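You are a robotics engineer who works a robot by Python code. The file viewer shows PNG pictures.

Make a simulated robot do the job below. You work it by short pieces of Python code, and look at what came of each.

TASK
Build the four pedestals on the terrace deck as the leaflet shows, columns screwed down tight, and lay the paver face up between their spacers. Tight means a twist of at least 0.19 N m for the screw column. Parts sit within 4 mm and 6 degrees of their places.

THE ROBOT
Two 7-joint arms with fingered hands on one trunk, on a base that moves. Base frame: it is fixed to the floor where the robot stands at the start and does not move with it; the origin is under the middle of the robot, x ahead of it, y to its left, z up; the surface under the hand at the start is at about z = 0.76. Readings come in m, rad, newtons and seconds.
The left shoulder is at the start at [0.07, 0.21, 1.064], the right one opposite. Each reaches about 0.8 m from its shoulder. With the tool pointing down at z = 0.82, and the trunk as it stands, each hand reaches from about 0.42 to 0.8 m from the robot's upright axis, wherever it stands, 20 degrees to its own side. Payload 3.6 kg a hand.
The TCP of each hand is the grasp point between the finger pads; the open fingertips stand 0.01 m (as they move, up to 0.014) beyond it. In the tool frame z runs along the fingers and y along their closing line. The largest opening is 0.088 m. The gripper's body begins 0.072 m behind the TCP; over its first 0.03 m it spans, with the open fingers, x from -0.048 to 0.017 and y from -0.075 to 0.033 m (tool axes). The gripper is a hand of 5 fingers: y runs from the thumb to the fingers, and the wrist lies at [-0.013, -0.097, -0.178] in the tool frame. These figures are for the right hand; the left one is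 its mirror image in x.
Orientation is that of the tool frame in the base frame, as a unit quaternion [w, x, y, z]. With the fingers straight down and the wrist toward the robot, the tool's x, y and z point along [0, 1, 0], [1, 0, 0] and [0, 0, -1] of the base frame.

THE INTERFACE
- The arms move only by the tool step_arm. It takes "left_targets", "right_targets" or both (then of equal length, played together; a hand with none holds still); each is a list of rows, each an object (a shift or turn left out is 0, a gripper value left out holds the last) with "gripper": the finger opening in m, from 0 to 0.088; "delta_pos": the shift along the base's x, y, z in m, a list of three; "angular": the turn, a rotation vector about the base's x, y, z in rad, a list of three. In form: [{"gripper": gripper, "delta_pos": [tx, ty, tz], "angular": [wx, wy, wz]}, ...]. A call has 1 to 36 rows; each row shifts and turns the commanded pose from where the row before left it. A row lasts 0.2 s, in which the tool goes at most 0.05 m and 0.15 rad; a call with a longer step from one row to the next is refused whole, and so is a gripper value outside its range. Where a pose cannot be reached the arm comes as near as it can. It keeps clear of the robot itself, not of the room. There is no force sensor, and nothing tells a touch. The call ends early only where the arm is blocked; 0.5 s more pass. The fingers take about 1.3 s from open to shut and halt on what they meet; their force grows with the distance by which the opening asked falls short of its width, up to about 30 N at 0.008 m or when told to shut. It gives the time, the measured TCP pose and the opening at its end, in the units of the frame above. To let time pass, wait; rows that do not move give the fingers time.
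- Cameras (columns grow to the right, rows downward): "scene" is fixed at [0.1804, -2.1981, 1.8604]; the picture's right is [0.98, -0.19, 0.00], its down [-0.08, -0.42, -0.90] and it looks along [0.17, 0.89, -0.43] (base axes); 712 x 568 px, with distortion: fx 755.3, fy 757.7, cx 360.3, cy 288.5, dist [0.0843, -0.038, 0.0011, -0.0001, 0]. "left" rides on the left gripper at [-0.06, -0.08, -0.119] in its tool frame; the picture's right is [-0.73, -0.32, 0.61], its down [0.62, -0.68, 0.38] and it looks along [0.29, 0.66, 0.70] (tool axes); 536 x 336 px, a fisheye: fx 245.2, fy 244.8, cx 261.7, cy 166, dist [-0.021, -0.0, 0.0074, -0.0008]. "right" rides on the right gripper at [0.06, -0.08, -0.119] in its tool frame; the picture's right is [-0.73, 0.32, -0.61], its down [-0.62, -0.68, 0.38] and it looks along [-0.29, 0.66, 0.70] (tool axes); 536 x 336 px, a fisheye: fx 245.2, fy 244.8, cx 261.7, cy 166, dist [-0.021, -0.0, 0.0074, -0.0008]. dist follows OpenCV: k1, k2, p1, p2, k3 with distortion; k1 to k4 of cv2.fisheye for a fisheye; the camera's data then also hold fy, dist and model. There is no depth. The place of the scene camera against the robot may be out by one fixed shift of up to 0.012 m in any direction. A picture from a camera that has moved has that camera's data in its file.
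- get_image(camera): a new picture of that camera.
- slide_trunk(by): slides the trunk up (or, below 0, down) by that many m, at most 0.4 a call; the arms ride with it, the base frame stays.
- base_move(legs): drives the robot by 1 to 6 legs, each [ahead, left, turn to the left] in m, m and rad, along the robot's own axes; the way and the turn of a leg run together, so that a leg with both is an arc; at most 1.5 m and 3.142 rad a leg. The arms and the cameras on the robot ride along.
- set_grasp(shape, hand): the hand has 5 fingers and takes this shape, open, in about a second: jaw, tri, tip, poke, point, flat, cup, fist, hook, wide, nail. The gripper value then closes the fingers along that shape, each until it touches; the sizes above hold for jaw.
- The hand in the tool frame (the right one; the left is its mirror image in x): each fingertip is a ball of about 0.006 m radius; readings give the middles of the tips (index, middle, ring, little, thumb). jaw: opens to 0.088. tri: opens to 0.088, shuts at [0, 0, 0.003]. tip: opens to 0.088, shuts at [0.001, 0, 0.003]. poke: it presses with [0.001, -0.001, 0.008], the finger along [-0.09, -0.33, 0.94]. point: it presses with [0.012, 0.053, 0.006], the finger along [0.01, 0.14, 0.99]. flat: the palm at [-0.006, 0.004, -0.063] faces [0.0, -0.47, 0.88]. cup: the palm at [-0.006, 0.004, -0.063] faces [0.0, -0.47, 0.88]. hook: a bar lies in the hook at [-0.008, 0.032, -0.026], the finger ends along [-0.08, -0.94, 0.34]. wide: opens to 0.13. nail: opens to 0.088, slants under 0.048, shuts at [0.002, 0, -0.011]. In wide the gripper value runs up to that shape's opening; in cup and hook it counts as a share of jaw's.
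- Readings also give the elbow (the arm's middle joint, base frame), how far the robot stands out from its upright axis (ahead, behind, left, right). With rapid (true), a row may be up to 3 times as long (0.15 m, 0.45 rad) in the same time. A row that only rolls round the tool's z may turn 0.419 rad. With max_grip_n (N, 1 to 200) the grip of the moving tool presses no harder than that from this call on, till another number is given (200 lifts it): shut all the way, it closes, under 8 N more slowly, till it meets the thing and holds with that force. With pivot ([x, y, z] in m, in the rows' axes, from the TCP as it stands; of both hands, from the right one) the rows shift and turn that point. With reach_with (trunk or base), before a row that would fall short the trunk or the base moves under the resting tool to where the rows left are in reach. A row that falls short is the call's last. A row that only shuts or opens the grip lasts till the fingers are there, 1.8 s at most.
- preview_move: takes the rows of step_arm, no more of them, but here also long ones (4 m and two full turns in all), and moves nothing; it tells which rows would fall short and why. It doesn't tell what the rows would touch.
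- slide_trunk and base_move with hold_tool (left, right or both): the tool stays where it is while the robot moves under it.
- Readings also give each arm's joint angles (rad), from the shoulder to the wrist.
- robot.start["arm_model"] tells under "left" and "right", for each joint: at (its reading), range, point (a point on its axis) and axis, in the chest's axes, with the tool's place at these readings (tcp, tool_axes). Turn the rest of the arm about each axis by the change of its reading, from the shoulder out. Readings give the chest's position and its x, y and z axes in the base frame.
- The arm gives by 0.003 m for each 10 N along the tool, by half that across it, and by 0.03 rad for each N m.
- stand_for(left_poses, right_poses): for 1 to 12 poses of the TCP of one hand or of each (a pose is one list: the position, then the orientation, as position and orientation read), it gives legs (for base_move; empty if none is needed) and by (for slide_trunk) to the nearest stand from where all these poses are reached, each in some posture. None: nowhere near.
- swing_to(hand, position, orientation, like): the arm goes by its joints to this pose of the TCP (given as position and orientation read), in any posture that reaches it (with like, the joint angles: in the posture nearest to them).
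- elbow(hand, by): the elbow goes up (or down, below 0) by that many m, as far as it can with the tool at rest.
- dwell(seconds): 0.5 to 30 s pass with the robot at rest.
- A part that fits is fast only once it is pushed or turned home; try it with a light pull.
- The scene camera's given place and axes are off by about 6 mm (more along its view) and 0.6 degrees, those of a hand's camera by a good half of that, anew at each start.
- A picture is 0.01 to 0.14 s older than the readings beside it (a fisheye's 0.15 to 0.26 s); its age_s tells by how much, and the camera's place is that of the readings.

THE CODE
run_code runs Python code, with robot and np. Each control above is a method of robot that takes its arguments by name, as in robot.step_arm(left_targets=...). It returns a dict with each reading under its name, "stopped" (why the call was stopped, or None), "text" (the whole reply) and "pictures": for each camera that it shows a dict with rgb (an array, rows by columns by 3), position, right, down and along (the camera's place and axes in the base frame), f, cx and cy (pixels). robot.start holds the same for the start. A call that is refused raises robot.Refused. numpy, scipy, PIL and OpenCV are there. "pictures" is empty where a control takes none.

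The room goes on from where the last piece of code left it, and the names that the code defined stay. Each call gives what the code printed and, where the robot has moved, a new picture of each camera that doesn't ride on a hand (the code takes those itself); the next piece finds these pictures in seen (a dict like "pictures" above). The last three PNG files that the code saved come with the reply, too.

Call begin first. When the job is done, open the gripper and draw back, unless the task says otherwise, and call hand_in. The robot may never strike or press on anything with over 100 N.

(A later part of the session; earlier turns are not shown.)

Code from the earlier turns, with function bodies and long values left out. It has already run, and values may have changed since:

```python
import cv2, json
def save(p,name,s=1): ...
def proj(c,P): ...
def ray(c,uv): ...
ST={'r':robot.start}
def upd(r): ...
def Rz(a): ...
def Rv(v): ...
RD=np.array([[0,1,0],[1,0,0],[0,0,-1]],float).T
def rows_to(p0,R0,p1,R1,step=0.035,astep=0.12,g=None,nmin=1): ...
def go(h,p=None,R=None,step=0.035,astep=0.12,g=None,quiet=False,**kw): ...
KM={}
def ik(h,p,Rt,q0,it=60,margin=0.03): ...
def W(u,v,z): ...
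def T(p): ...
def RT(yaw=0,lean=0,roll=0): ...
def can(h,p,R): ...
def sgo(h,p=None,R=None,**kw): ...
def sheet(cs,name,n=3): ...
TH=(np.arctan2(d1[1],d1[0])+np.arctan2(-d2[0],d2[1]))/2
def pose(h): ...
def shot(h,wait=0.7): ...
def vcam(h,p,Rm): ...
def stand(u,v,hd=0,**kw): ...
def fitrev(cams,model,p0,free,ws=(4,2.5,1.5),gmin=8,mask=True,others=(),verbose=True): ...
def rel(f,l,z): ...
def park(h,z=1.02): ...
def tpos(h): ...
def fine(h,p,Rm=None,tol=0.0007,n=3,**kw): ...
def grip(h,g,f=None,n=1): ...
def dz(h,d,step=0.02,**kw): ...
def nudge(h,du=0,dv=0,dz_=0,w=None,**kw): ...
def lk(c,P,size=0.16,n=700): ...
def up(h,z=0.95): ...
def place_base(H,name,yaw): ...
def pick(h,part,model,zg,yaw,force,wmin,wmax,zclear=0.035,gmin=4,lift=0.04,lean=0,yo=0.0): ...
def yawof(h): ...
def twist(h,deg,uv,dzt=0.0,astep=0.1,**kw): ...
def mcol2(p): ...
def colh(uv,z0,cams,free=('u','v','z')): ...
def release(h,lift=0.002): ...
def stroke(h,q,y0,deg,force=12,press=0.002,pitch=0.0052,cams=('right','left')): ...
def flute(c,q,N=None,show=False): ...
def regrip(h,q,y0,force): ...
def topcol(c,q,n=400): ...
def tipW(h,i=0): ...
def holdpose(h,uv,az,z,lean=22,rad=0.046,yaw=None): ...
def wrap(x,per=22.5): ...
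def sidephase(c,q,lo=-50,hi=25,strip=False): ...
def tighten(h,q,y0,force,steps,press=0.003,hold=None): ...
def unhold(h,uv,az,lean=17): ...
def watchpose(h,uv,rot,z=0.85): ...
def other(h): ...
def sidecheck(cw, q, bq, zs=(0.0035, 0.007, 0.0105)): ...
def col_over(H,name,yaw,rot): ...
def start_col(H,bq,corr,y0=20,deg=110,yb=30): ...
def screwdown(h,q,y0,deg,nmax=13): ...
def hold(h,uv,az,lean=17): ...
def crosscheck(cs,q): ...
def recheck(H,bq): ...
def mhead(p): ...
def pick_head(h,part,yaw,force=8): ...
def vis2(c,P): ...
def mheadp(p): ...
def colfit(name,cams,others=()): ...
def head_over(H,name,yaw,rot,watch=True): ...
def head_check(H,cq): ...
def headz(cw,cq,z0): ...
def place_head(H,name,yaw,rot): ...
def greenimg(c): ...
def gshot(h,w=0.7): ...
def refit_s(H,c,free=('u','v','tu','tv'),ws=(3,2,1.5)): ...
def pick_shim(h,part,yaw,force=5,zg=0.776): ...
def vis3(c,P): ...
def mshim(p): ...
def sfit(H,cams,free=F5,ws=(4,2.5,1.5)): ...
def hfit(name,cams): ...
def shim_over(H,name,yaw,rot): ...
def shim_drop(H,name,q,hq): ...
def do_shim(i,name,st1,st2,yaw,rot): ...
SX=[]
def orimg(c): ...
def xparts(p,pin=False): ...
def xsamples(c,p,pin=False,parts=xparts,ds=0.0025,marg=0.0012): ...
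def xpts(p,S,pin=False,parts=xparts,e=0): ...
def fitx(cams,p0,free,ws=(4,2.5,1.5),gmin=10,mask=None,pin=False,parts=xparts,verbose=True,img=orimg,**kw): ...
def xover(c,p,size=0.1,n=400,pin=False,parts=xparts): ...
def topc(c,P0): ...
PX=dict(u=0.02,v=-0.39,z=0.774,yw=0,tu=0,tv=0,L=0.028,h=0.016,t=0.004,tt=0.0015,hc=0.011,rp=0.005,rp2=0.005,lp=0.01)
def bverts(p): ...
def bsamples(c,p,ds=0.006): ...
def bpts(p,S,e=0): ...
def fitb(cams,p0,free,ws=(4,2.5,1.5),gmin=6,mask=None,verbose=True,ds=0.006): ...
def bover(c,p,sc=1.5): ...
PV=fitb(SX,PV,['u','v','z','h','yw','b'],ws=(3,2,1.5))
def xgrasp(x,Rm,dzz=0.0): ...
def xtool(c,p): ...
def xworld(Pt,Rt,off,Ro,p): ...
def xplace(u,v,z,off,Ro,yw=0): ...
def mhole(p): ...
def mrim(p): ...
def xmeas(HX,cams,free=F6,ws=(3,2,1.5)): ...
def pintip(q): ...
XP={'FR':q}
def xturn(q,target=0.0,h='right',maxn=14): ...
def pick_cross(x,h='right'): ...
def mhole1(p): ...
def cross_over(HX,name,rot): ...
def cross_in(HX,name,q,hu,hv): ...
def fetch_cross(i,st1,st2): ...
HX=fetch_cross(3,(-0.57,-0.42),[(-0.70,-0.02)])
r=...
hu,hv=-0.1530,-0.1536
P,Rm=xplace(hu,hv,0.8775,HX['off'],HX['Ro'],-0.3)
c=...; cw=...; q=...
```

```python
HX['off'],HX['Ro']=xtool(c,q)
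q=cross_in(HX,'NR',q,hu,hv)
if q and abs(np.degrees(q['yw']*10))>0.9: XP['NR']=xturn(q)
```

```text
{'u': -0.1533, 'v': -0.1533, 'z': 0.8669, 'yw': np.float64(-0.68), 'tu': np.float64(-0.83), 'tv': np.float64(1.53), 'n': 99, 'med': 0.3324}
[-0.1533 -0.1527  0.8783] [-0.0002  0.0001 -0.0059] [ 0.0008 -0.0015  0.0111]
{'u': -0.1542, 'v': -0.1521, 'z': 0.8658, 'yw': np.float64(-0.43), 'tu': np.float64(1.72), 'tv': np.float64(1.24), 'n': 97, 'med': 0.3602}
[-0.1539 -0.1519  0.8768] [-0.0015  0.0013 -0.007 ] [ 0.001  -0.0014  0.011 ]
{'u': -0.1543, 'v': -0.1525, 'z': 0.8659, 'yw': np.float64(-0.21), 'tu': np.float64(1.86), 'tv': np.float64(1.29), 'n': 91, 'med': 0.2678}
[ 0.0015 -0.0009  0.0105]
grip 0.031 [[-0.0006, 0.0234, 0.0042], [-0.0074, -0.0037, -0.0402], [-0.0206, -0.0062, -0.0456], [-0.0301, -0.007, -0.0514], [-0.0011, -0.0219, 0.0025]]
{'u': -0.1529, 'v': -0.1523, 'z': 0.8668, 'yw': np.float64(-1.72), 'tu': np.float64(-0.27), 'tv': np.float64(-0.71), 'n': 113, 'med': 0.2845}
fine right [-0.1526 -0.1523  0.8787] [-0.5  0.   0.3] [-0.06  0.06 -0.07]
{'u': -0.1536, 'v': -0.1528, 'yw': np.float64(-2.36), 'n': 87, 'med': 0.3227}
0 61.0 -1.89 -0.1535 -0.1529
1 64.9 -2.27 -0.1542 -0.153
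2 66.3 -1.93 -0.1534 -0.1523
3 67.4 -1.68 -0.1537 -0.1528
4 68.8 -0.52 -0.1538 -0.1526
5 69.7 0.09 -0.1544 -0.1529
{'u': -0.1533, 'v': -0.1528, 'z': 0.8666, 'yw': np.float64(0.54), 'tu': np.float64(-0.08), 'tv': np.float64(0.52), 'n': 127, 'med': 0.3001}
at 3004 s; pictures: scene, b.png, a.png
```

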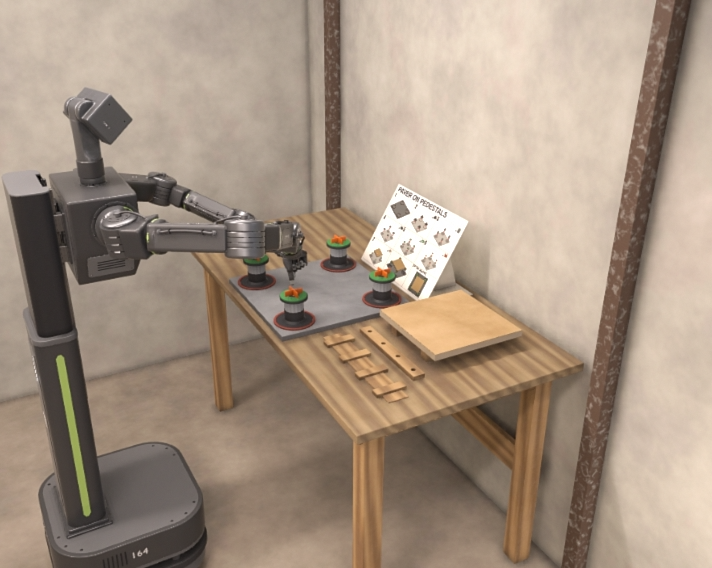

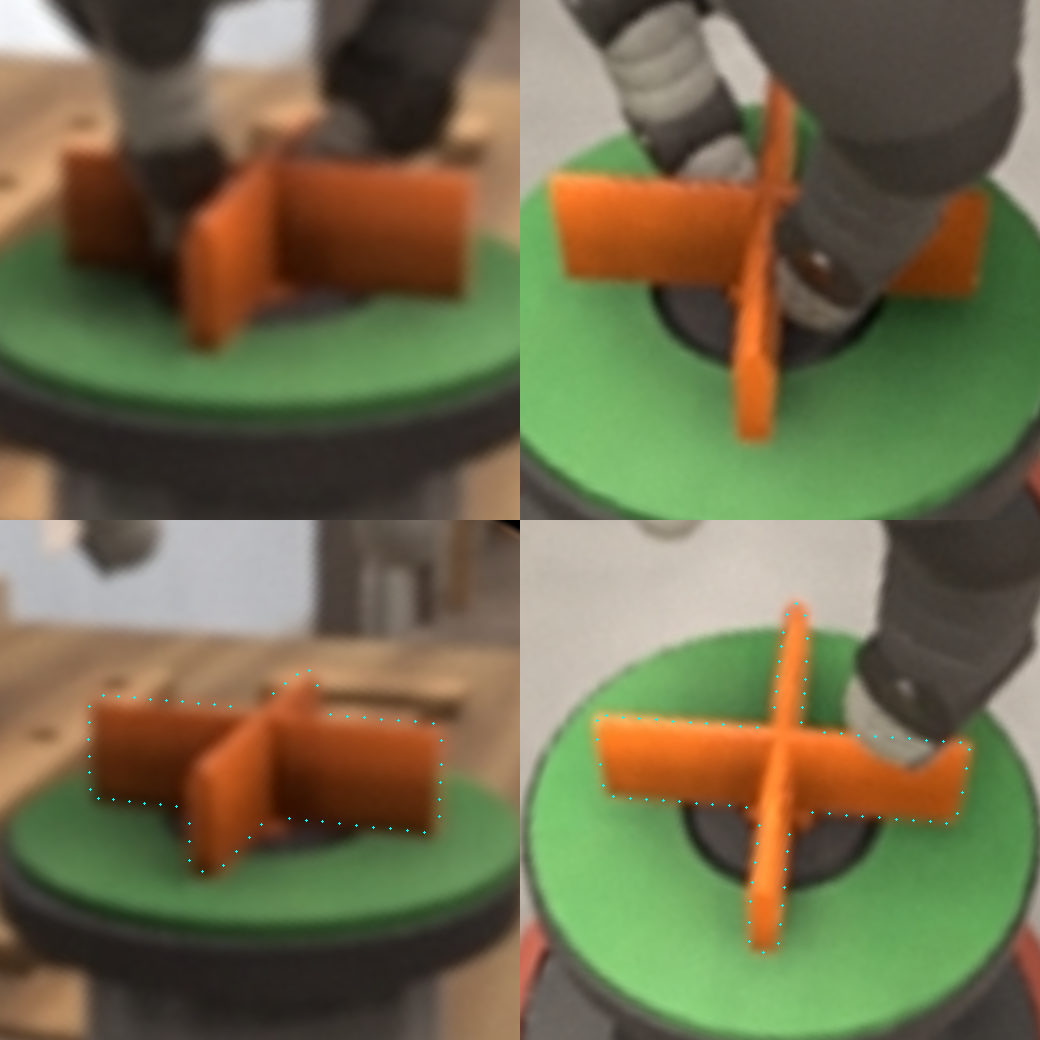

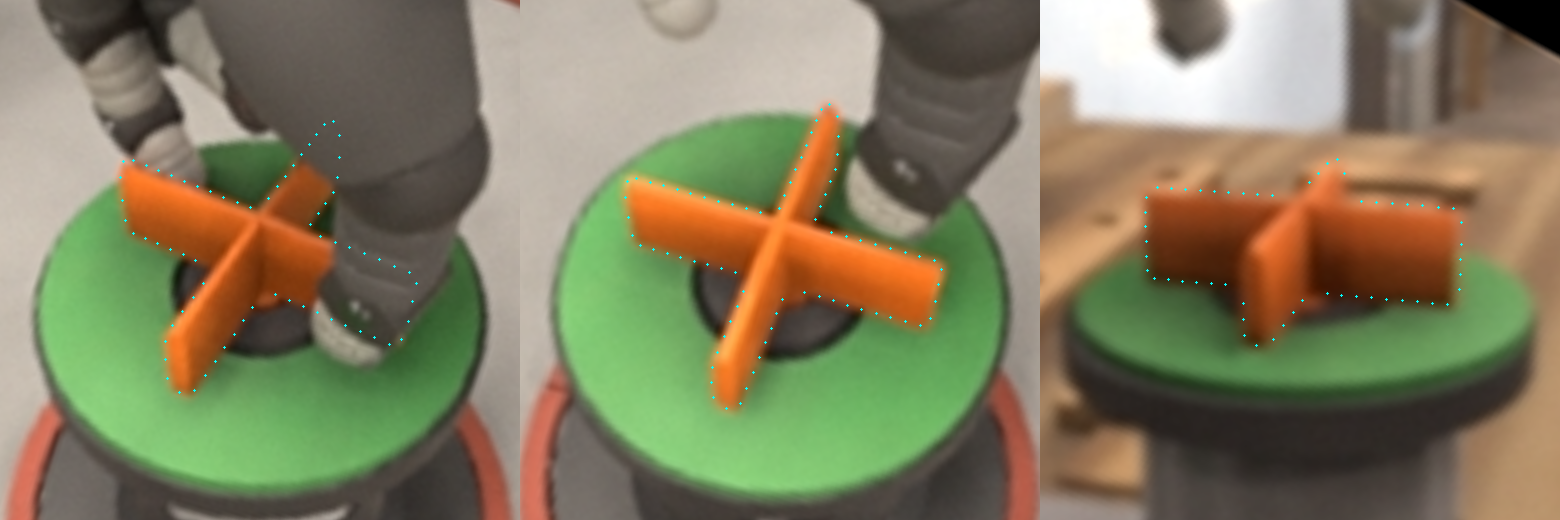

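```python
up('right',0.98);up('left',0.99);park('left');sgo('right',rel(0.50,-0.25,1.0),RT(0,0))
upd(robot.set_grasp(shape='hook',hand='right'));upd(robot.set_grasp(shape='hook',hand='left'))
r=ST['r']
for k,v_ in r.items():
    if k not in('pictures','text'):print(k,v_)
for h in('right',):
    for j in robot.start['arm_model'][h]['joints'] if 'joints' in robot.start['arm_model'][h] else robot.start['arm_model'][h].items():print(j)
```

```text
left at [0.1734 0.2716 1.0186] err mm [-1.5  0.5  1.4] deg [ 0.3  0.2 -0.1] grip 0.0808 t 3009.3
right at [ 0.3843 -0.2986  0.998 ] err mm [ 2.2 -1.1  2. ] deg [-0.1 -0.2  0.2] grip 0.0322 t 3011.8
stopped None
clock 3015.0
left_position [0.1731, 0.2712, 1.0189]
left_orientation [0.043, 0.59, 0.804, 0.055]
left_grip_width 0.0398
left_shape hook
left_fingertips [[-0.0072, 0.0281, -0.0127], [0.0095, 0.0328, -0.0069], [0.0237, 0.027, -0.0133], [0.0394, 0.0208, -0.0237], [-0.0392, 0.0425, -0.0371]]
left_joint angles [1.623, 1.593, -1.58, 2.204, 1.089, -0.981, 0.759]
left_elbow [-0.2313, 0.3054, 1.1727]
right_position [0.3852, -0.2984, 0.9974]
right_orientation [-0.003, 0.593, 0.805, -0.001]
right_grip_width 0.0399
right_shape hook
right_fingertips [[0.0067, 0.0282, -0.0136], [-0.0093, 0.0313, -0.0075], [-0.0241, 0.027, -0.0132], [-0.0401, 0.0177, -0.025], [0.0423, 0.041, -0.035]]
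right_joint angles [1.986, 1.143, -2.032, 2.154, 1.079, -1.089, 1.164]
right_elbow [0.1836, -0.6083, 1.2202]
trunk travel left (down, up) [-0.705, 0.235]
robot x, y, heading [-0.1659, -0.2141, 0.31]
stands out [0.565, 0.267, 0.583, 0.55]
chest position [-0.1653, -0.215, 1.1699]
chest axes [[0.9532, 0.3023, -0.001], [-0.3023, 0.9532, -0.0002], [0.0009, 0.0005, 1.0]]
('at', [1.76558, 1.21126, -1.38911, 1.97397, 1.33046, -1.4104, 0.76777])
('range', [[-1.15192, 2.96706], [-0.40143, 2.56563], [-2.56563, 2.56563], [0.03491, 2.51327], [-2.86234, 2.86234], [-1.41372, 1.41372], [-3.00197, 3.00197]])
('point', [[0.0685, -0.142, 0.0001], [0.0685, -0.2099, 0.0001], [0.1003, -0.2961, 0.0065], [0.1996, -0.487, 0.0316], [0.2805, -0.4442, 0.0656], [0.4118, -0.3085, 0.1252], [0.445, -0.3085, 0.0813]])
('axis', [[0.0, -1.0, 0.0003], [0.1949, -0.0003, -0.9808], [0.3451, -0.936, 0.0689], [-0.3575, -0.0633, 0.9317], [0.6629, 0.6856, 0.3009], [0.5539, -0.7194, 0.4191], [0.6032, -0.0002, -0.7976]])
('slides', [False, False, False, False, False, False, False])
('tcp', [0.509, -0.2959, -0.0525])
('tool_axes', [[0.0001, 1.0, -0.0002], [1.0, -0.0001, 0.0018], [0.0018, -0.0002, -1.0]])
at 3015 s; pictures: scene
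```

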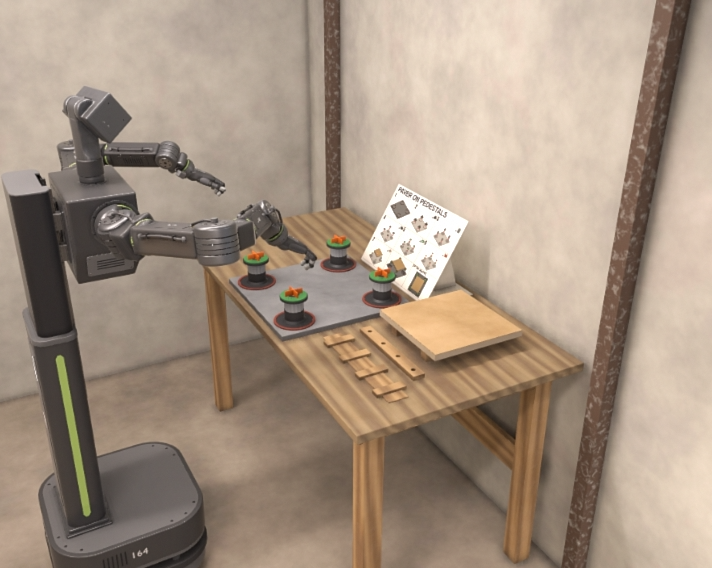

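```python
def RE(h,al,psi=0,pit=0,table=True):
    s_=1 if h=='left' else -1
    Rm=Rz(s_*np.radians(90-psi))@Rv([0,np.radians(al),0])@RD
    Rm=Rv([0,-np.radians(pit),0])@Rm
    return Rz(TH)@Rm if table else Rm
print(RE('right',35,table=False).round(2))
rng=np.random.default_rng(0)
def best(h,p,Rm,n=14):
    m=KM[h];out=[]
    for i in range(n):
        q0=np.array(ST['r'][h+'_joint angles'])+rng.normal(0,0.5,7)*(i>0)
        q,ok=ik(h,np.array(p),Rm,q0)
        if ok:out.append((np.minimum(q-m['rng'][:,0],m['rng'][:,1]-q).min(),q))
    return max(out,key=lambda x:x[0]) if out else (-1,None)
for cz in(1.165,1.25,1.33):
  for al in(25,40,60):
    row=[]
    for x,y in((0.55,-0.19),(0.55,-0.07),(0.48,-0.13)):
        mg,q=best('right',(x,y,0.80-cz),RE('right',al,table=False));row.append((round(float(mg),2),None if q is None else q.round(1).tolist()))
    print(cz,al,row)
```

```text
[[ 1.    0.   -0.  ]
 [ 0.   -0.82  0.57]
 [ 0.   -0.57 -0.82]]
1.165 25 [(0.29, [1.6, 0.5, -2.2, 1.4, 1.6, -1.1, 2.5]), (0.28, [1.6, 0.2, -2.2, 1.2, 1.7, -1.1, 2.6]), (0.2, [1.6, 0.5, -2.2, 1.7, 1.5, -1.2, 2.8])]
1.165 40 [(0.43, [1.6, 0.6, -2.1, 1.4, 1.7, -1.0, 2.3]), (0.41, [1.6, 0.4, -2.2, 1.3, 1.8, -1.0, 2.5]), (0.36, [1.5, 0.7, -2.0, 1.7, 1.5, -1.1, 2.6])]
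1.165 60 [(0.54, [1.4, 0.8, -2.0, 1.3, 2.1, -0.9, 1.8]), (0.59, [1.4, 0.5, -1.9, 1.3, 1.9, -0.8, 2.2]), (0.62, [1.4, 0.8, -1.9, 1.7, 1.7, -0.8, 2.3])]
1.25 25 [(0.38, [1.4, 0.4, -2.2, 1.2, 1.5, -1.0, 2.4]), (0.33, [1.4, 0.1, -2.2, 1.0, 1.6, -1.1, 2.5]), (0.23, [1.3, 0.5, -2.0, 1.5, 1.3, -1.2, 2.8])]
1.25 40 [(0.5, [1.3, 0.5, -2.1, 1.2, 1.7, -0.9, 2.2]), (0.48, [1.3, 0.3, -2.1, 1.1, 1.6, -0.9, 2.4]), (0.42, [1.2, 0.6, -1.9, 1.5, 1.3, -1.0, 2.6])]
1.25 60 [(0.6, [1.2, 0.6, -2.0, 1.0, 2.1, -0.8, 1.7]), (0.64, [1.2, 0.4, -1.9, 1.1, 1.9, -0.8, 2.0]), (0.7, [1.1, 0.7, -1.9, 1.4, 1.7, -0.7, 2.1])]
1.33 25 [(0.42, [1.1, 0.3, -2.0, 0.8, 1.4, -1.0, 2.3]), (0.37, [1.1, -0.0, -2.1, 0.5, 1.5, -1.0, 2.3]), (0.32, [1.1, 0.4, -2.0, 1.2, 1.2, -1.1, 2.7])]
1.33 40 [(0.57, [1.1, 0.4, -2.0, 0.8, 1.7, -0.8, 2.0]), (0.54, [1.1, 0.1, -2.0, 0.7, 1.7, -0.9, 2.2]), (0.53, [1.1, 0.5, -1.9, 1.2, 1.3, -0.9, 2.5])]
1.33 60 [(0.43, [1.0, 0.4, -1.7, 0.5, 2.2, -0.9, 1.4]), (0.53, [1.0, 0.2, -1.9, 0.6, 2.2, -0.8, 1.6]), (0.71, [1.0, 0.6, -1.9, 1.1, 1.8, -0.6, 1.9])]
at 3015 s; pictures: none, as the robot has not moved
```

```python
sgo('left',W(-0.15,0.10,1.06),RT(0,0),step=0.03)
P,Rm=watchpose('right',(-0.15,0.10),5,0.99);sgo('right',P,Rm,step=0.025)
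def toolview(c,h,x0=0.0,res=0.0003,y=(-0.09,0.09),z=(-0.12,0.03)):
    P,Rm=pose(h);Y,Z=np.meshgrid(np.arange(y[0],y[1],res),np.arange(z[0],z[1],res))
    X=P+x0*Rm[:,0]+Y[...,None]*Rm[:,1]+Z[...,None]*Rm[:,2];uv=proj(c,X).astype(np.float32)
    im=cv2.remap(np.ascontiguousarray(c['rgb']),uv[...,0],uv[...,1],cv2.INTER_CUBIC)
    for a in np.arange(-0.12,0.121,0.02):
        i=int(round((a-y[0])/res));j=int(round((a-z[0])/res))
        if 0<=i<im.shape[1]:cv2.line(im,(i,0),(i,im.shape[0]),(0,200,255) if abs(a)<1e-6 else (0,90,200),1);cv2.putText(im,'%d'%round(a*1e3),(i+2,12),0,0.4,(255,0,0),1)
        if 0<=j<im.shape[0]:cv2.line(im,(0,j),(im.shape[1],j),(0,200,255) if abs(a)<1e-6 else (0,90,200),1);cv2.putText(im,'%d'%round(a*1e3),(2,j-2),0,0.4,(255,0,0),1)
    return im
ims=[]
for g in(0.088,0.05,0.025):
    grip('left',g,30);c=shot('right',0.5);ims.append(toolview(c,'left',0.0))
print(pose('left')[1].T@(c['position']-pose('left')[0]))
upd(robot.set_grasp(shape='jaw',hand='left'))
for g in(0.06,0.04,0.02):
    grip('left',g,30);c=shot('right',0.5);ims.append(toolview(c,'left',0.0))
sheet(ims,'a.png',3)
```

```text
left at [0.32   0.0629 1.0615] err mm [ 2.   0.8 -1.5] deg [-0.3  0.1  0.4] grip 0.0398 t 3017.7
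right at [ 0.4662 -0.0656  0.9909] err mm [-2.3  2.8 -0.9] deg [ 0.2  0.2 -0.1] grip 0.0399 t 3020.2
grip 0.0398 [[-0.0078, 0.0284, -0.0144], [0.0091, 0.0315, -0.0083], [0.0246, 0.0258, -0.0129], [0.039, 0.0183, -0.0259], [-0.0414, 0.0416, -0.0348]]
grip 0.0225 [[-0.006, 0.011, -0.0258], [0.0075, 0.012, -0.0208], [0.0235, 0.0093, -0.026], [0.0379, 0.0047, -0.0358], [-0.0423, 0.0411, -0.0347]]
grip 0.0115 [[-0.0056, 0.0059, -0.0352], [0.0082, 0.0059, -0.0318], [0.0238, 0.0036, -0.0356], [0.0375, 0.001, -0.0446], [-0.0423, 0.0411, -0.0347]]
[-0.2415 -0.022   0.006 ]
grip 0.0606 [[-0.0042, 0.0357, 0.0034], [0.009, 0.0356, 0.0034], [0.0227, 0.0366, -0.0001], [0.0352, 0.0368, -0.011], [0.0003, -0.0364, 0.0026]]
grip 0.0402 [[-0.0048, 0.0261, 0.0031], [0.0093, 0.0264, 0.0026], [0.0228, 0.0257, 0.0001], [0.0344, 0.0285, -0.0107], [0.001, -0.0266, 0.002]]
grip 0.019 [[-0.005, 0.0157, 0.0039], [0.0091, 0.016, 0.0035], [0.0229, 0.0171, -0.0006], [0.036, 0.0186, -0.0102], [-0.0003, -0.0163, 0.0034]]
at 3034 s; pictures: scene, a.png
```

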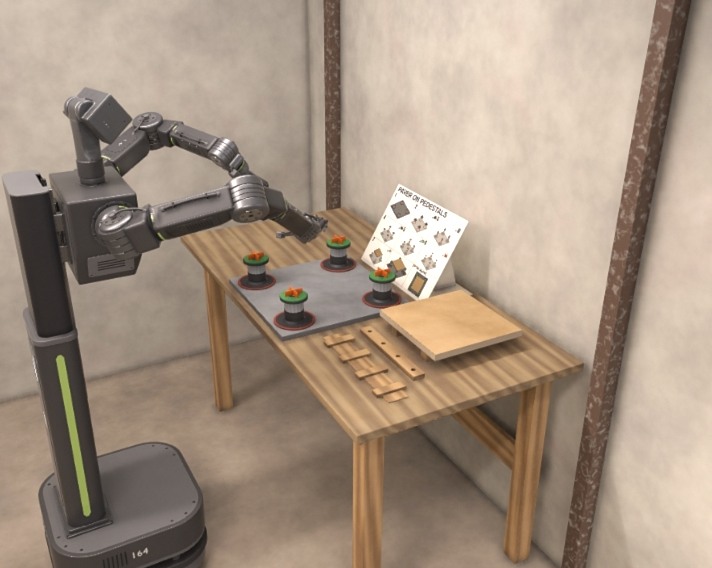

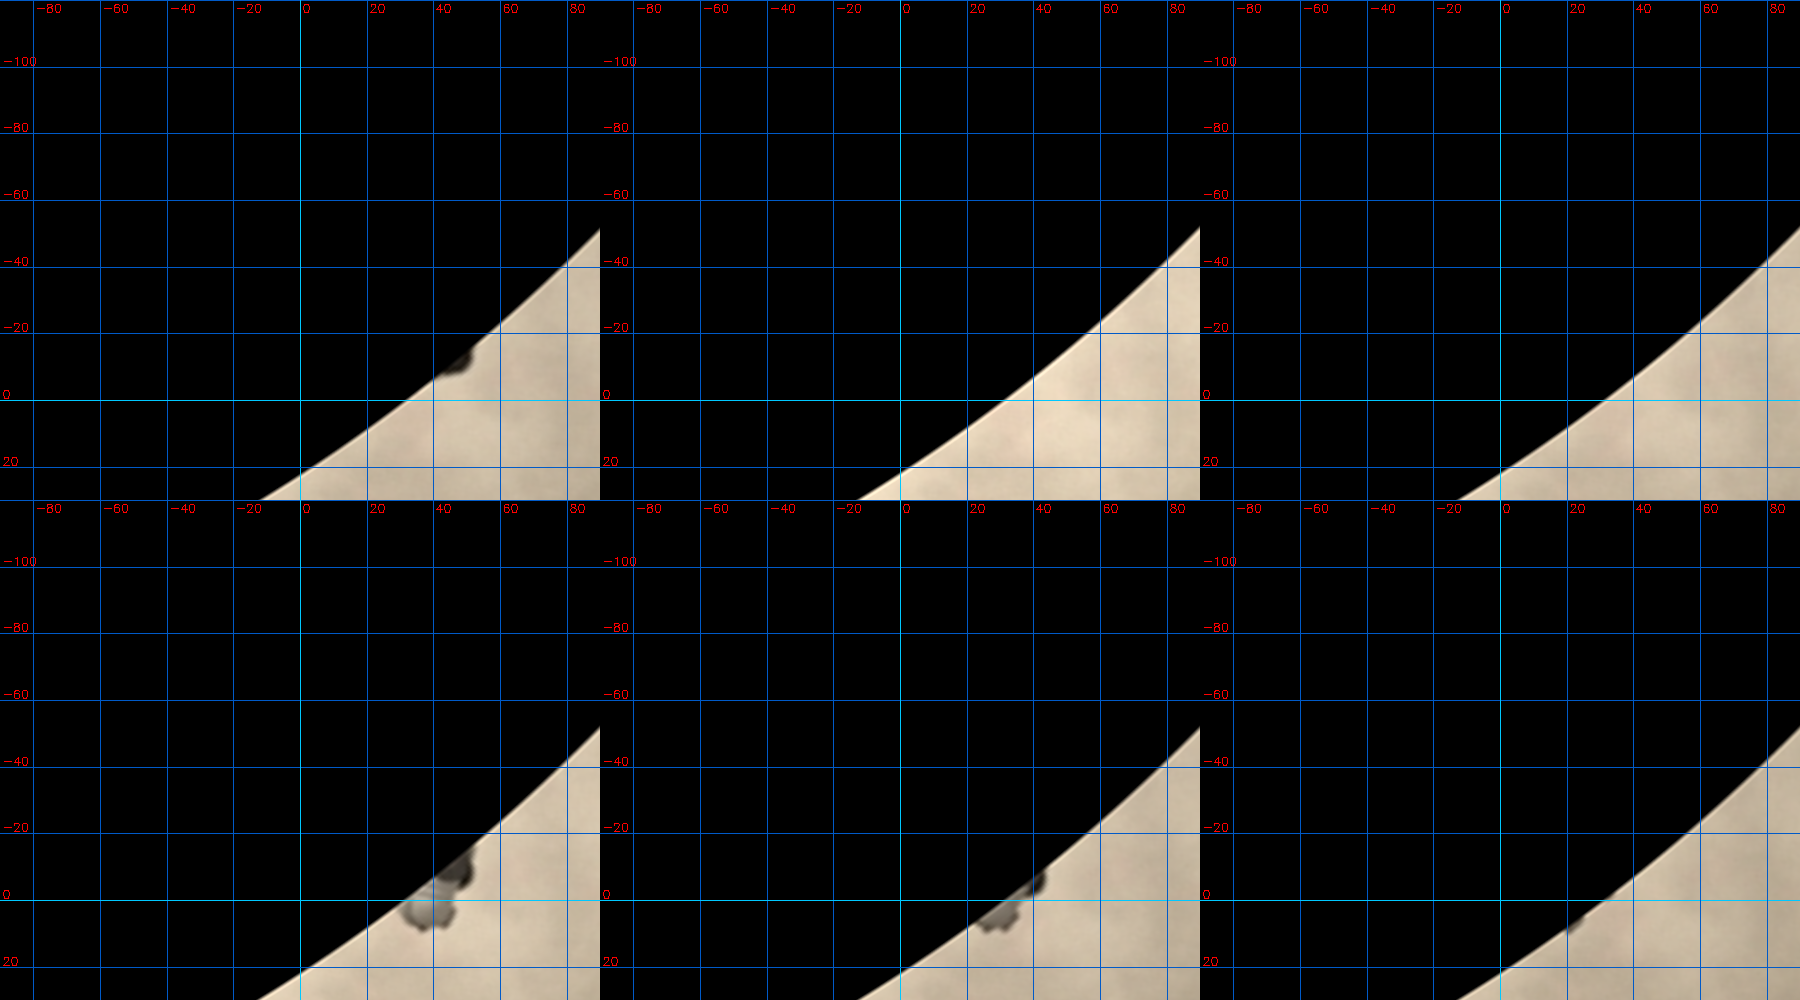

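```python
P0,R0=pose('right');camp=P0+R0@[0.06,-0.08,-0.119]+[0,0,0.06]
Rm=RT(50,52);P=camp-Rm@[0.06,-0.08,-0.119];print(T(P),tpos('left'))
ims=[]
if sgo('right',P,Rm,step=0.02):
    for g in(0.06,0.04,0.02):
        grip('left',g,30);c=shot('right',0.5);ims.append(toolview(c,'left',0.0))
    upd(robot.set_grasp(shape='hook',hand='left'))
    for g in(0.088,0.065,0.045):
        grip('left',g,30);c=shot('right',0.5);ims.append(toolview(c,'left',0.0))
    print(pose('left')[1].T@(c['position']-pose('left')[0]))
    sheet(ims,'a.png',3);save(c,'b.png',2)
```

```text
[-0.0359 -0.0672  1.1032] [-0.1516  0.1007  1.0609]
right at [ 0.4777 -0.0597  1.1034] err mm [ 3.1 -2.  -0.2] deg [ 0.4 -0.3  0.2] grip 0.0399 t 3035.9
grip 0.0609 [[-0.0058, 0.0354, 0.0043], [0.009, 0.0349, 0.0027], [0.0231, 0.0369, -0.0007], [0.0363, 0.0373, -0.011], [0.0001, -0.037, 0.0036]]
grip 0.0396 [[-0.0054, 0.0253, 0.003], [0.0095, 0.0259, 0.0026], [0.0228, 0.026, 0.0], [0.0364, 0.0276, -0.0095], [0.0004, -0.0259, 0.0028]]
grip 0.0203 [[-0.0049, 0.0152, 0.0033], [0.0089, 0.0154, 0.0031], [0.0232, 0.0163, 0.0006], [0.0361, 0.0173, -0.01], [-0.0001, -0.0169, 0.0028]]
grip 0.0398 [[-0.0073, 0.0282, -0.0144], [0.0081, 0.0309, -0.0077], [0.0243, 0.0263, -0.0131], [0.0384, 0.0179, -0.0259], [-0.0419, 0.0412, -0.0353]]
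grip 0.0296 [[-0.0068, 0.0171, -0.0203], [0.0071, 0.0189, -0.0167], [0.0228, 0.0142, -0.0189], [0.0374, 0.0086, -0.0307], [-0.042, 0.0414, -0.0351]]
grip 0.0203 [[-0.0073, 0.0109, -0.028], [0.0078, 0.0114, -0.0236], [0.0238, 0.0083, -0.0278], [0.0381, 0.0024, -0.0374], [-0.042, 0.0413, -0.0347]]
[-0.2374 -0.025  -0.0525]
at 3050 s; pictures: scene, a.png, b.png
```

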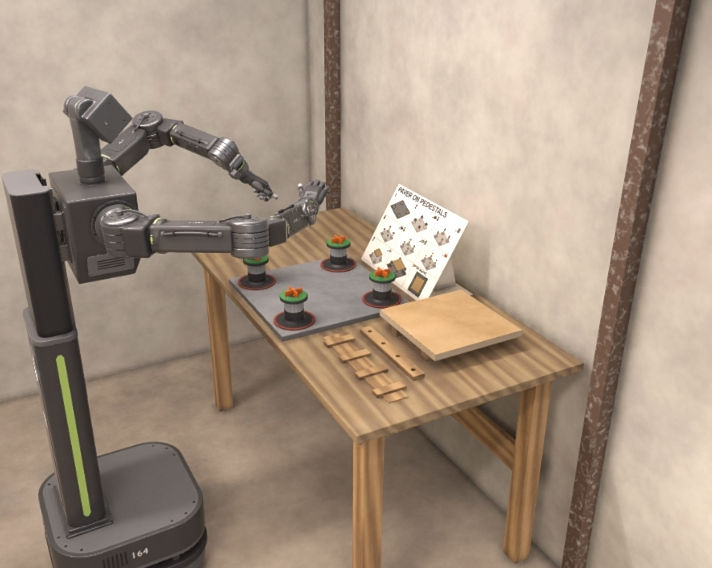

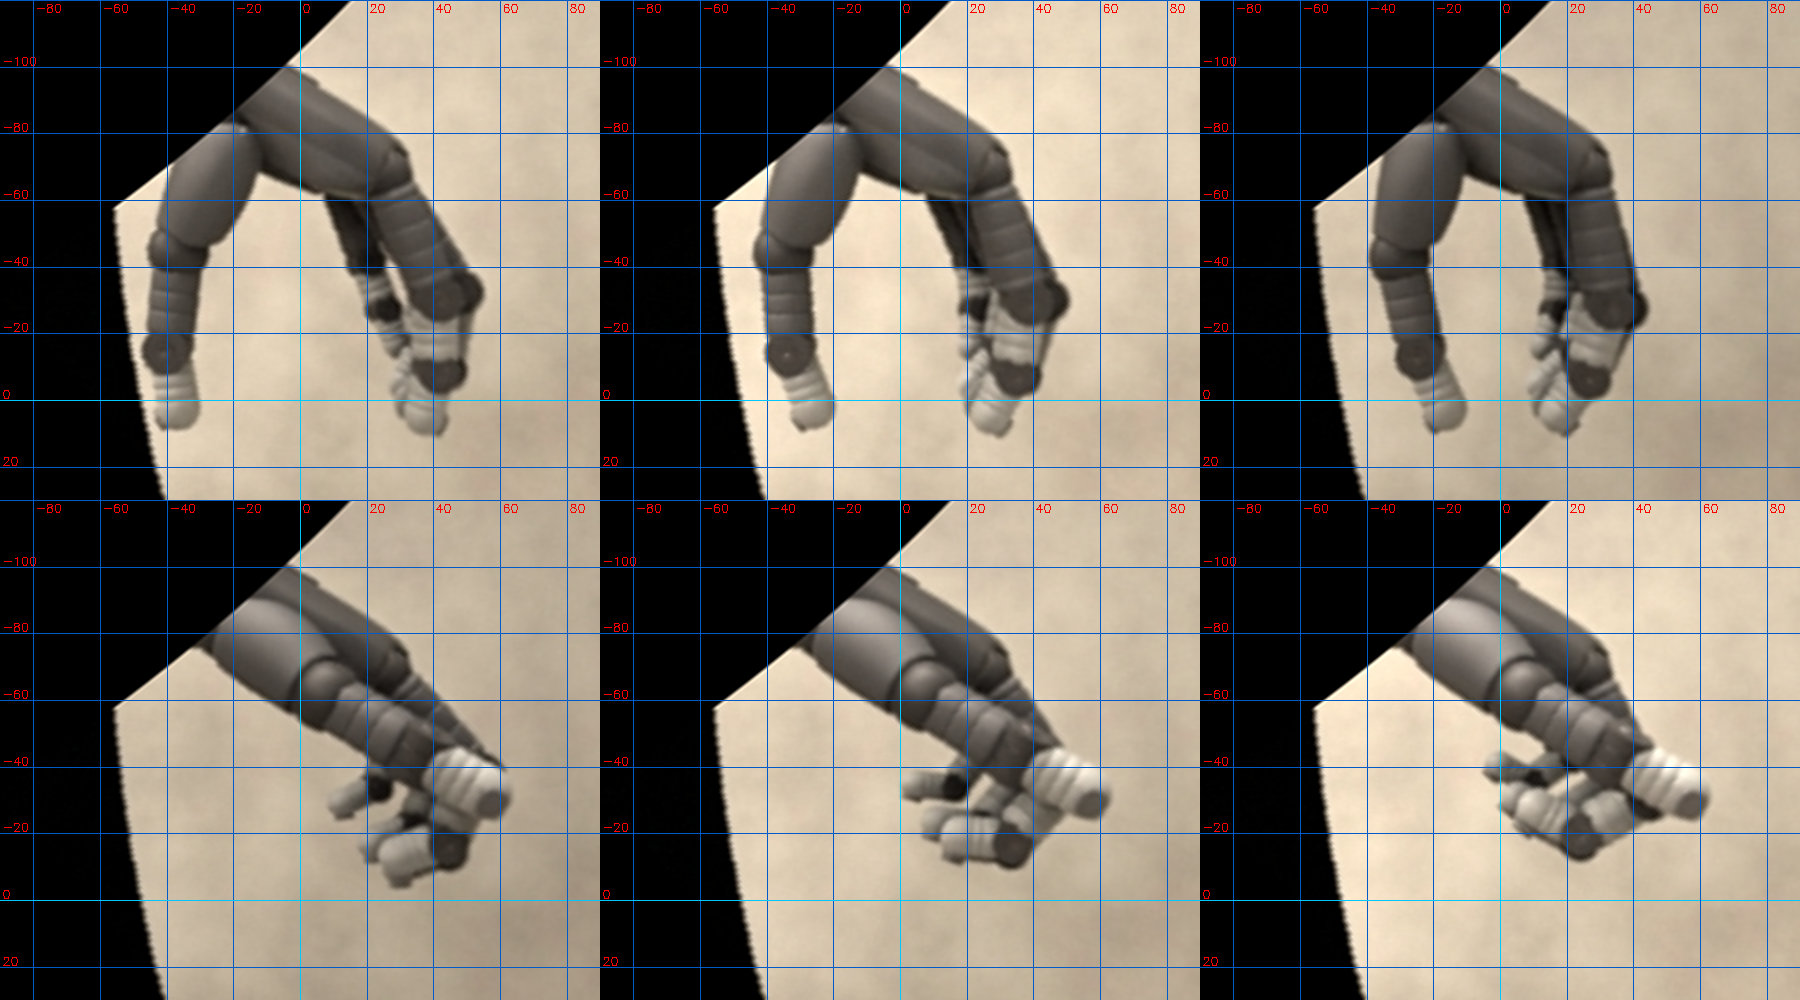

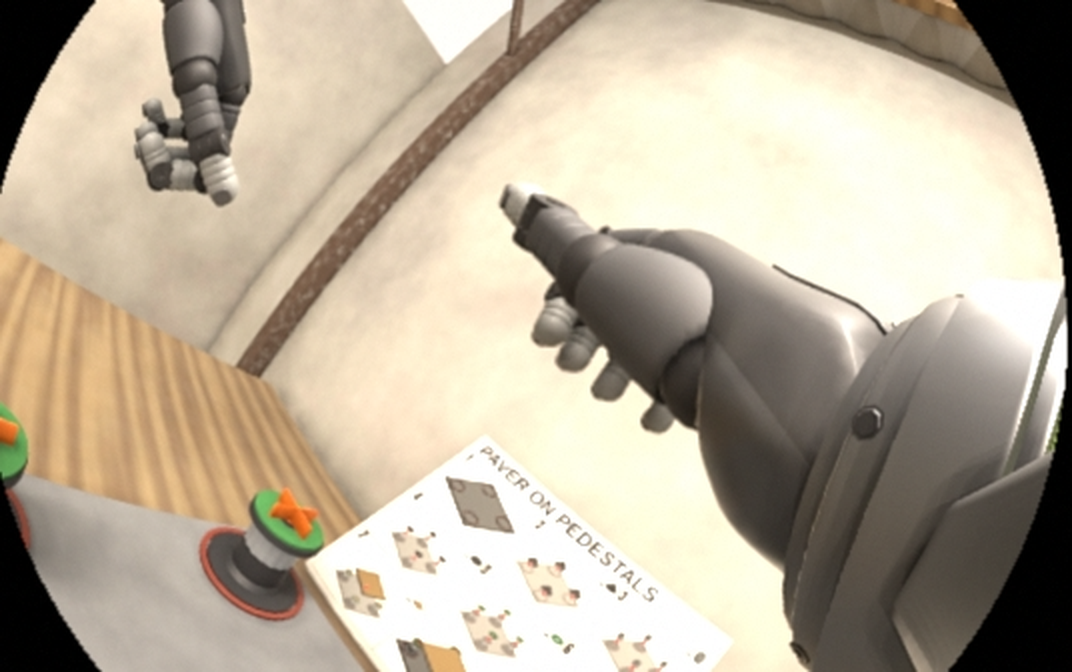

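```python
upd(robot.set_grasp(shape='jaw',hand='left'));upd(robot.set_grasp(shape='jaw',hand='right'))
sgo('right',rel(0.52,-0.25,1.05),RT(0,0),step=0.03)
sgo('left',rel(0.52,0.2,1.05),RT(0,0),step=0.03)
upd(robot.slide_trunk(by=1.26-ST['r']['chest position'][2]));print(ST['r']['chest position'],tpos('left'),tpos('right'))
for h,y in(('right',-0.24),('left',0.12)):
    print(h,can(h,rel(0.53,y,1.0),RE(h,60)))
```

```text
right at [ 0.4078 -0.2939  1.0508] err mm [-2.2  0.3 -0.8] deg [-0.2 -0.1  0.2] grip 0.0814 t 3054.9
left at [0.2675 0.1352 1.0505] err mm [ 0.8 -0.2 -0.5] deg [0.4 0.2 0. ] grip 0.0814 t 3056.4
[-0.1625, -0.215, 1.2568] [-0.1801  0.1849  1.142 ] [-0.1742 -0.2664  1.1426]
right (True, 'every row is in reach')
left (True, 'every row is in reach')
at 3058 s; pictures: scene
```

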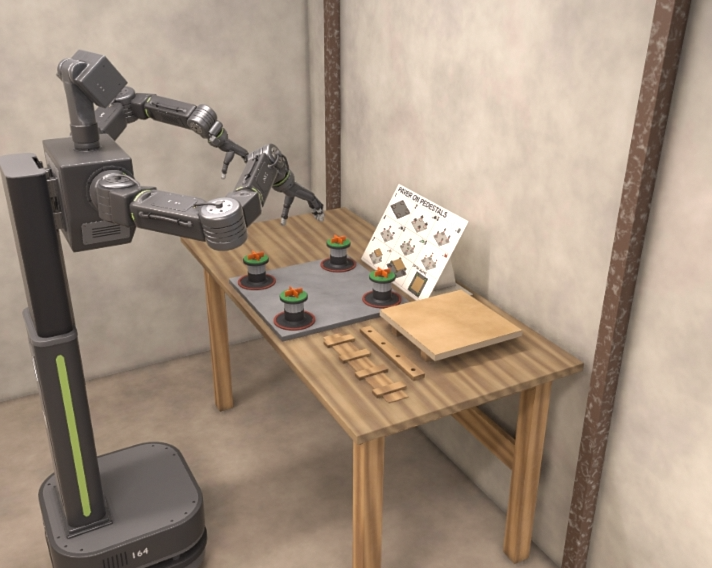

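```python
sgo('right',rel(0.53,-0.24,1.0),RE('right',60),step=0.03)
sgo('left',rel(0.53,0.10,1.0),RE('left',60),step=0.03)
print(ST['r']['left_joint angles'],ST['r']['right_joint angles'],T(ST['r']['left_elbow']),T(ST['r']['right_elbow']))
grip('left',0.03);grip('right',0.03)
stand(-0.555,0.07)
def both(PL,RL,PR,RR,step=0.02,astep=0.08,quiet=False,**kw):
    pl,rl=pose('left');pr,rr=pose('right')
    n=max(len(rows_to(pl,rl,PL,RL,step,astep)),len(rows_to(pr,rr,PR,RR,step,astep)))
    L=rows_to(pl,rl,PL,RL,step,astep,nmin=n);R_=rows_to(pr,rr,PR,RR,step,astep,nmin=n)
    return play2(L,R_,**kw)
def play2(L,R_,**kw):
    for i in range(0,len(L),36):
        t=robot.preview_move(left_targets=L[i:i+36],right_targets=R_[i:i+36])['text']
        if not t.startswith('every row is in reach'): print('NOT MOVED',t.split('\n')[0]);return None
        r=upd(robot.step_arm(left_targets=L[i:i+36],right_targets=R_[i:i+36],**kw))
        if r['stopped']:break
    return r
both(W(0.009,0.135,0.93),RE('left',60),W(0.009,-0.135,0.93),RE('right',60),step=0.015)
cl=shot('left');cr=shot('right',0);print(tpos('left'),tpos('right'))
sheet([cl,cr],'a.png',2);save(np.hstack([cv2.resize(x['rgb'],None,fx=1.5,fy=1.5) for x in(cl,cr)]),'a.png')
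```

```text
right at [ 0.412  -0.2807  1.0029] err mm [ 0.1 -0.3 -2.9] deg [ 0.1  0.1 -0.1] grip 0.0814 t 3064.2
left at [0.3084 0.0418 0.9993] err mm [-0.1  1.   0.7] deg [ 0.1 -0.1  0.1] grip 0.0814 t 3068.1
[1.525, 0.77, -1.798, 1.623, 1.829, -1.025, 2.307] [1.501, 1.016, -1.756, 1.529, 1.922, -1.143, 1.963] [-0.3905  0.3827  1.2492] [-0.4409 -0.479   1.2462]
grip 0.0285 [[-0.0056, 0.0203, 0.0029], [0.0088, 0.0205, 0.0032], [0.0225, 0.0227, -0.0003], [0.0361, 0.0225, -0.0097], [-0.0004, -0.022, 0.0035]]
grip 0.03 [[0.0053, 0.0211, 0.0028], [-0.009, 0.0217, 0.0034], [-0.0231, 0.0217, 0.0003], [-0.0361, 0.0227, -0.0095], [0.0001, -0.0216, 0.0023]]
base [-0.552  0.069  0.412]
[0.0101 0.1349 0.931 ] [ 0.0076 -0.1352  0.931 ]
at 3077 s; pictures: scene, a.png
```

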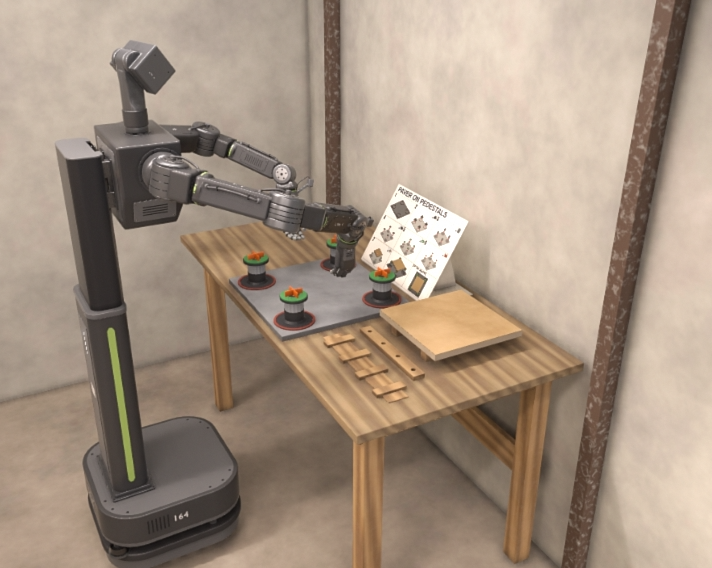

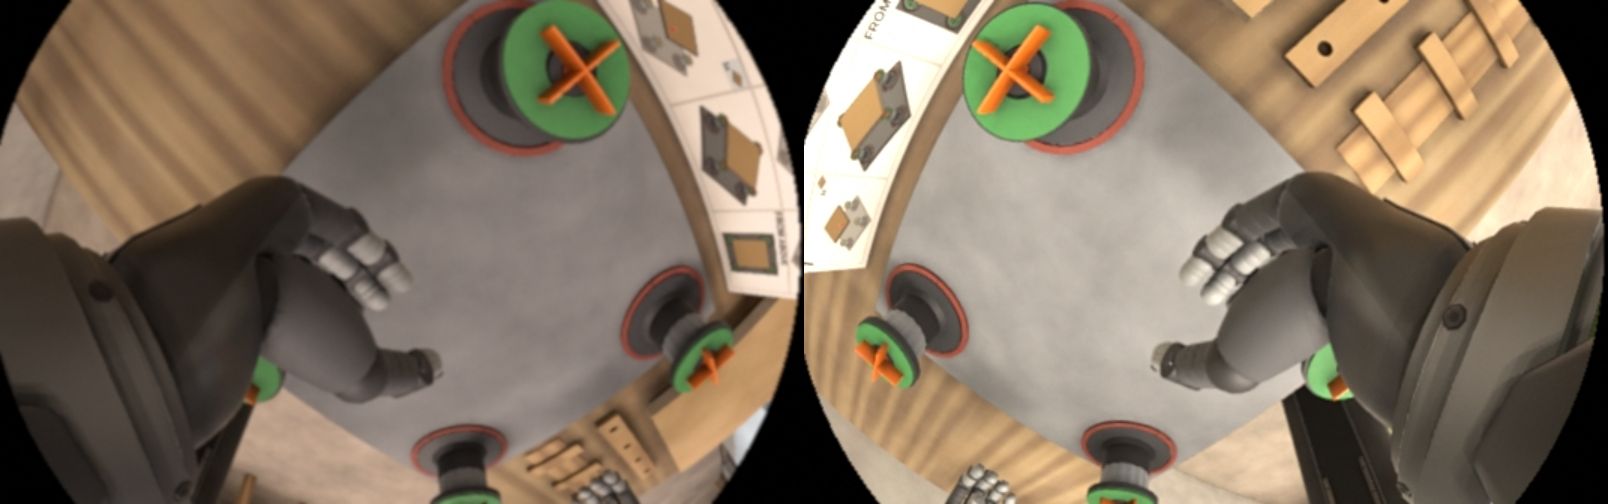

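```python
def inimg(c,P):
    uv=proj(c,P);return np.round(uv).astype(int).tolist(),bool(vis2(c,P[None])[0])
for al,psi,pit in[(60,0,0),(60,15,0),(60,25,0),(50,0,0),(50,15,0),(70,15,0),(60,0,10),(60,15,8)]:
    Rm=RE('right',al,psi,pit);P=W(0.009,-0.133,0.885);c=dict(vcam('right',P,Rm));c['hand']='right';c['state']=cr['state']
    print(al,psi,pit,T(c['position']).round(3),T(P+Rm@[-0.013,-0.097,-0.178]).round(3),{k:inimg(c,W(0.1524*a,0.1524*b,0.88)) for k,(a,b) in dict(FR=(1,-1),FL=(1,1),NR=(-1,-1),NL=(-1,1)).items()})
for nm,cs in(('FL',[cl,cr]),('FR',[cl,cr])):
    q=fitx(cs,dict(PX,**{k:XP[nm][k] for k in('u','v','yw')},z=0.866),['u','v','z','yw'],ws=(3,2,1.5))
    for c in cs: fitx([c],dict(q,z=0.866),['u','v','yw'],ws=(2,1.5))
```

```text
60 0 0 [ 0.069 -0.197  1.017] [-0.004 -0.239  1.058] {'FR': ([106, 42], True), 'FL': ([32, 264], True), 'NR': ([389, 278], False), 'NL': ([210, 366], False)}
60 15 0 [ 0.083 -0.179  1.017] [ 0.024 -0.238  1.058] {'FR': ([151, 1], False), 'FL': ([-2, 212], False), 'NR': ([355, 301], True), 'NL': ([158, 354], False)}
60 25 0 [ 0.09  -0.166  1.017] [ 0.042 -0.234  1.058] {'FR': ([191, -18], False), 'FL': ([-19, 170], False), 'NR': ([331, 312], True), 'NL': ([124, 339], False)}
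50 0 0 [ 0.069 -0.173  1.026] [-0.004 -0.207  1.074] {'FR': ([108, 43], True), 'FL': ([12, 289], False), 'NR': ([386, 277], False), 'NL': ([209, 393], False)}
50 15 0 [ 0.077 -0.156  1.026] [ 0.016 -0.208  1.074] {'FR': ([156, 6], True), 'FL': ([-24, 229], False), 'NR': ([356, 304], True), 'NL': ([152, 383], False)}
70 15 0 [ 0.089 -0.2    1.004] [ 0.031 -0.266  1.037] {'FR': ([145, -3], False), 'FL': ([18, 194], True), 'NR': ([355, 297], True), 'NL': ([166, 326], True)}
60 0 10 [ 0.045 -0.197  1.025] [-0.034 -0.239  1.053] {'FR': ([127, 46], True), 'FL': ([43, 254], True), 'NR': ([399, 298], False), 'NL': ([208, 381], False)}
60 15 8 [ 0.064 -0.179  1.026] [-0.    -0.238  1.058] {'FR': ([165, 10], True), 'FL': ([9, 205], True), 'NR': ([361, 317], True), 'NL': ([154, 365], False)}
{'u': 0.1521, 'v': 0.1515, 'z': 0.8667, 'yw': np.float64(0.58), 'n': 138, 'med': 0.3719}
{'u': 0.1523, 'v': 0.1513, 'yw': np.float64(0.54), 'n': 77, 'med': 0.2815}
{'u': 0.1533, 'v': 0.1539, 'yw': np.float64(0.75), 'n': 64, 'med': 0.3581}
{'u': 0.151, 'v': -0.1525, 'z': 0.8675, 'yw': np.float64(0.23), 'n': 139, 'med': 0.346}
{'u': 0.1521, 'v': -0.1563, 'yw': np.float64(0.28), 'n': 62, 'med': 0.3556}
{'u': 0.1516, 'v': -0.1522, 'yw': np.float64(0.25), 'n': 81, 'med': 0.3146}
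at 3077 s; pictures: none, as the robot has not moved
```

```python
both(W(0.009,0.135,0.99),RE('left',55),W(0.009,-0.135,0.99),RE('right',55),step=0.02)
both(W(0.0,0.17,0.99),RE('left',55),W(0.0,-0.18,0.99),RE('right',55),step=0.02)
stand(-0.555,-0.35);stand(-0.335,-0.35)
print(tpos('left'),tpos('right'))
cl=shot('left');cr=shot('right',0);PVS=[cl,cr]
save(np.hstack([bover(x,PV) for x in(cl,cr)]),'a.png')
```

```text
base [-0.556 -0.355  0.526]
base [-0.336 -0.355  0.583]
[ 0.2199 -0.2493  0.9909] [ 0.2204 -0.5996  0.9911]
at 3086 s; pictures: scene, a.png
```

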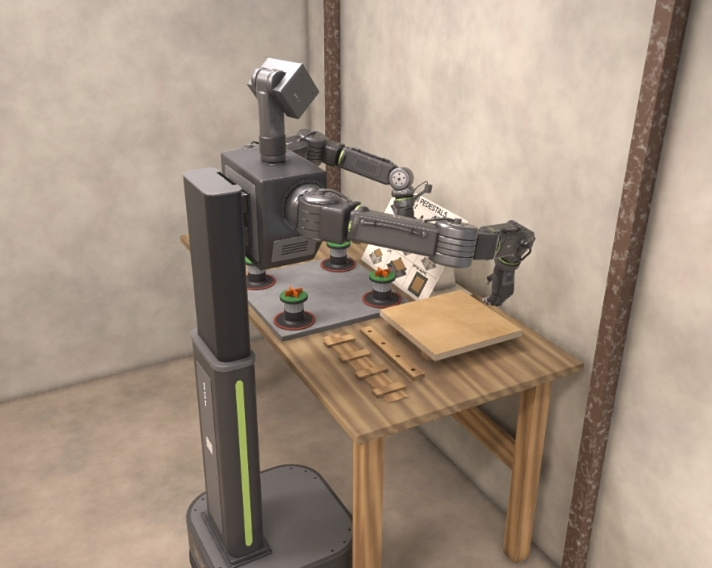

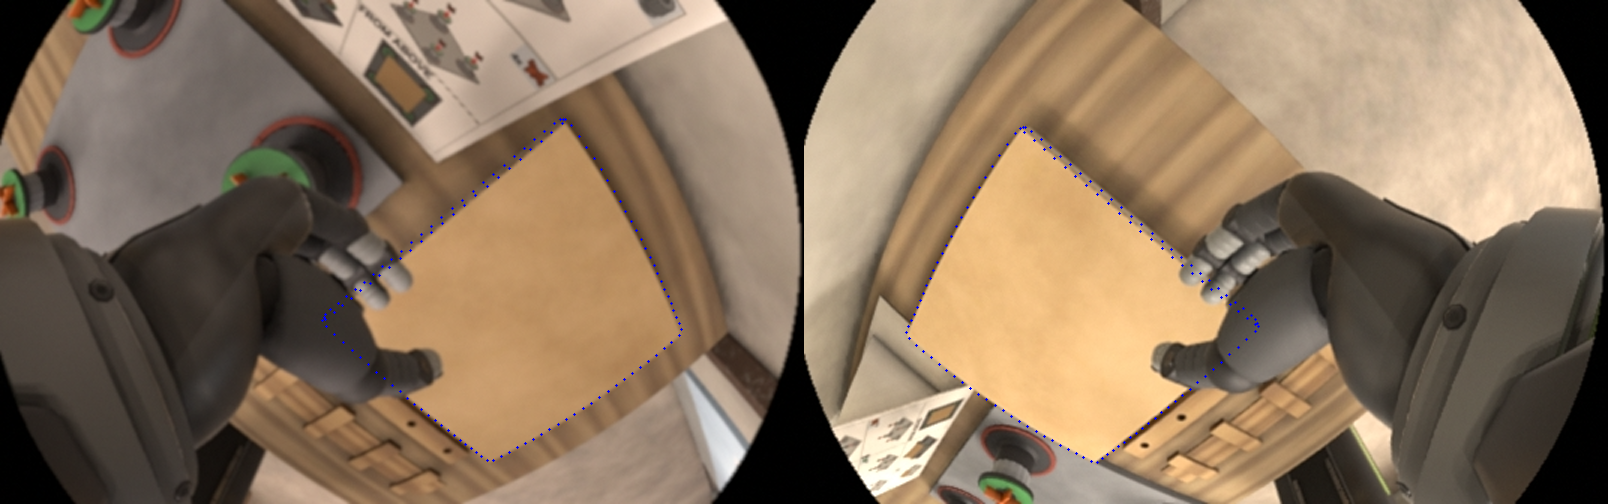

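```python
PV2=fitb(SX+PVS,PV,['u','v','z','h','yw','a','b'],ws=(3,2,1.5))
fitb([cr],PV2,['u','v','yw','a','b'],ws=(3,2,1.5));fitb([cl],PV2,['u','v','yw','a','b'],ws=(3,2,1.5))
def tri2(obs):
    A=np.zeros((3,3));b=np.zeros(3)
    for c,uv in obs:
        d=ray(c,np.array(uv,float));d=d/np.linalg.norm(d);M=np.eye(3)-np.outer(d,d);A+=M;b+=M@c['position']
    P=np.linalg.solve(A,b);return T(P),[np.round(proj(c,P)-uv,1).tolist() for c,uv in obs]
print(tri2([(SX[1],(296,104)),(SX[2],(286,65)),(cl,(436/1.5,161/1.5))]))
print(tri2([(SX[1],(429,57)),(SX[2],(409,26)),(SX[0],(452,89))]))
save(np.hstack([lk(cr,(0.3,-0.23,0.88),0.4,700),lk(cl,(0.27,-0.23,0.8),0.25,700)]),'a.png')
```

```text
{'u': 0.2241, 'v': -0.4206, 'z': 0.7958, 'h': 0.0199, 'yw': -0.06, 'a': 0.1488, 'b': 0.149, 'n': 1563, 'med': 0.1979}
{'u': 0.2251, 'v': -0.4218, 'yw': -0.04, 'a': 0.1485, 'b': 0.1483, 'n': 209, 'med': 0.1254}
{'u': 0.2231, 'v': -0.4208, 'yw': 0.0, 'a': 0.1494, 'b': 0.1488, 'n': 180, 'med': 0.0967}
(array([ 0.2592, -0.2296,  0.7823]), [[2.1, -2.3], [-1.1, 2.8], [-1.6, 0.1]])
(array([ 0.4013, -0.2352,  1.0246]), [[-0.5, -0.7], [0.2, 0.4], [0.3, 0.4]])
at 3086 s; pictures: a.png
```

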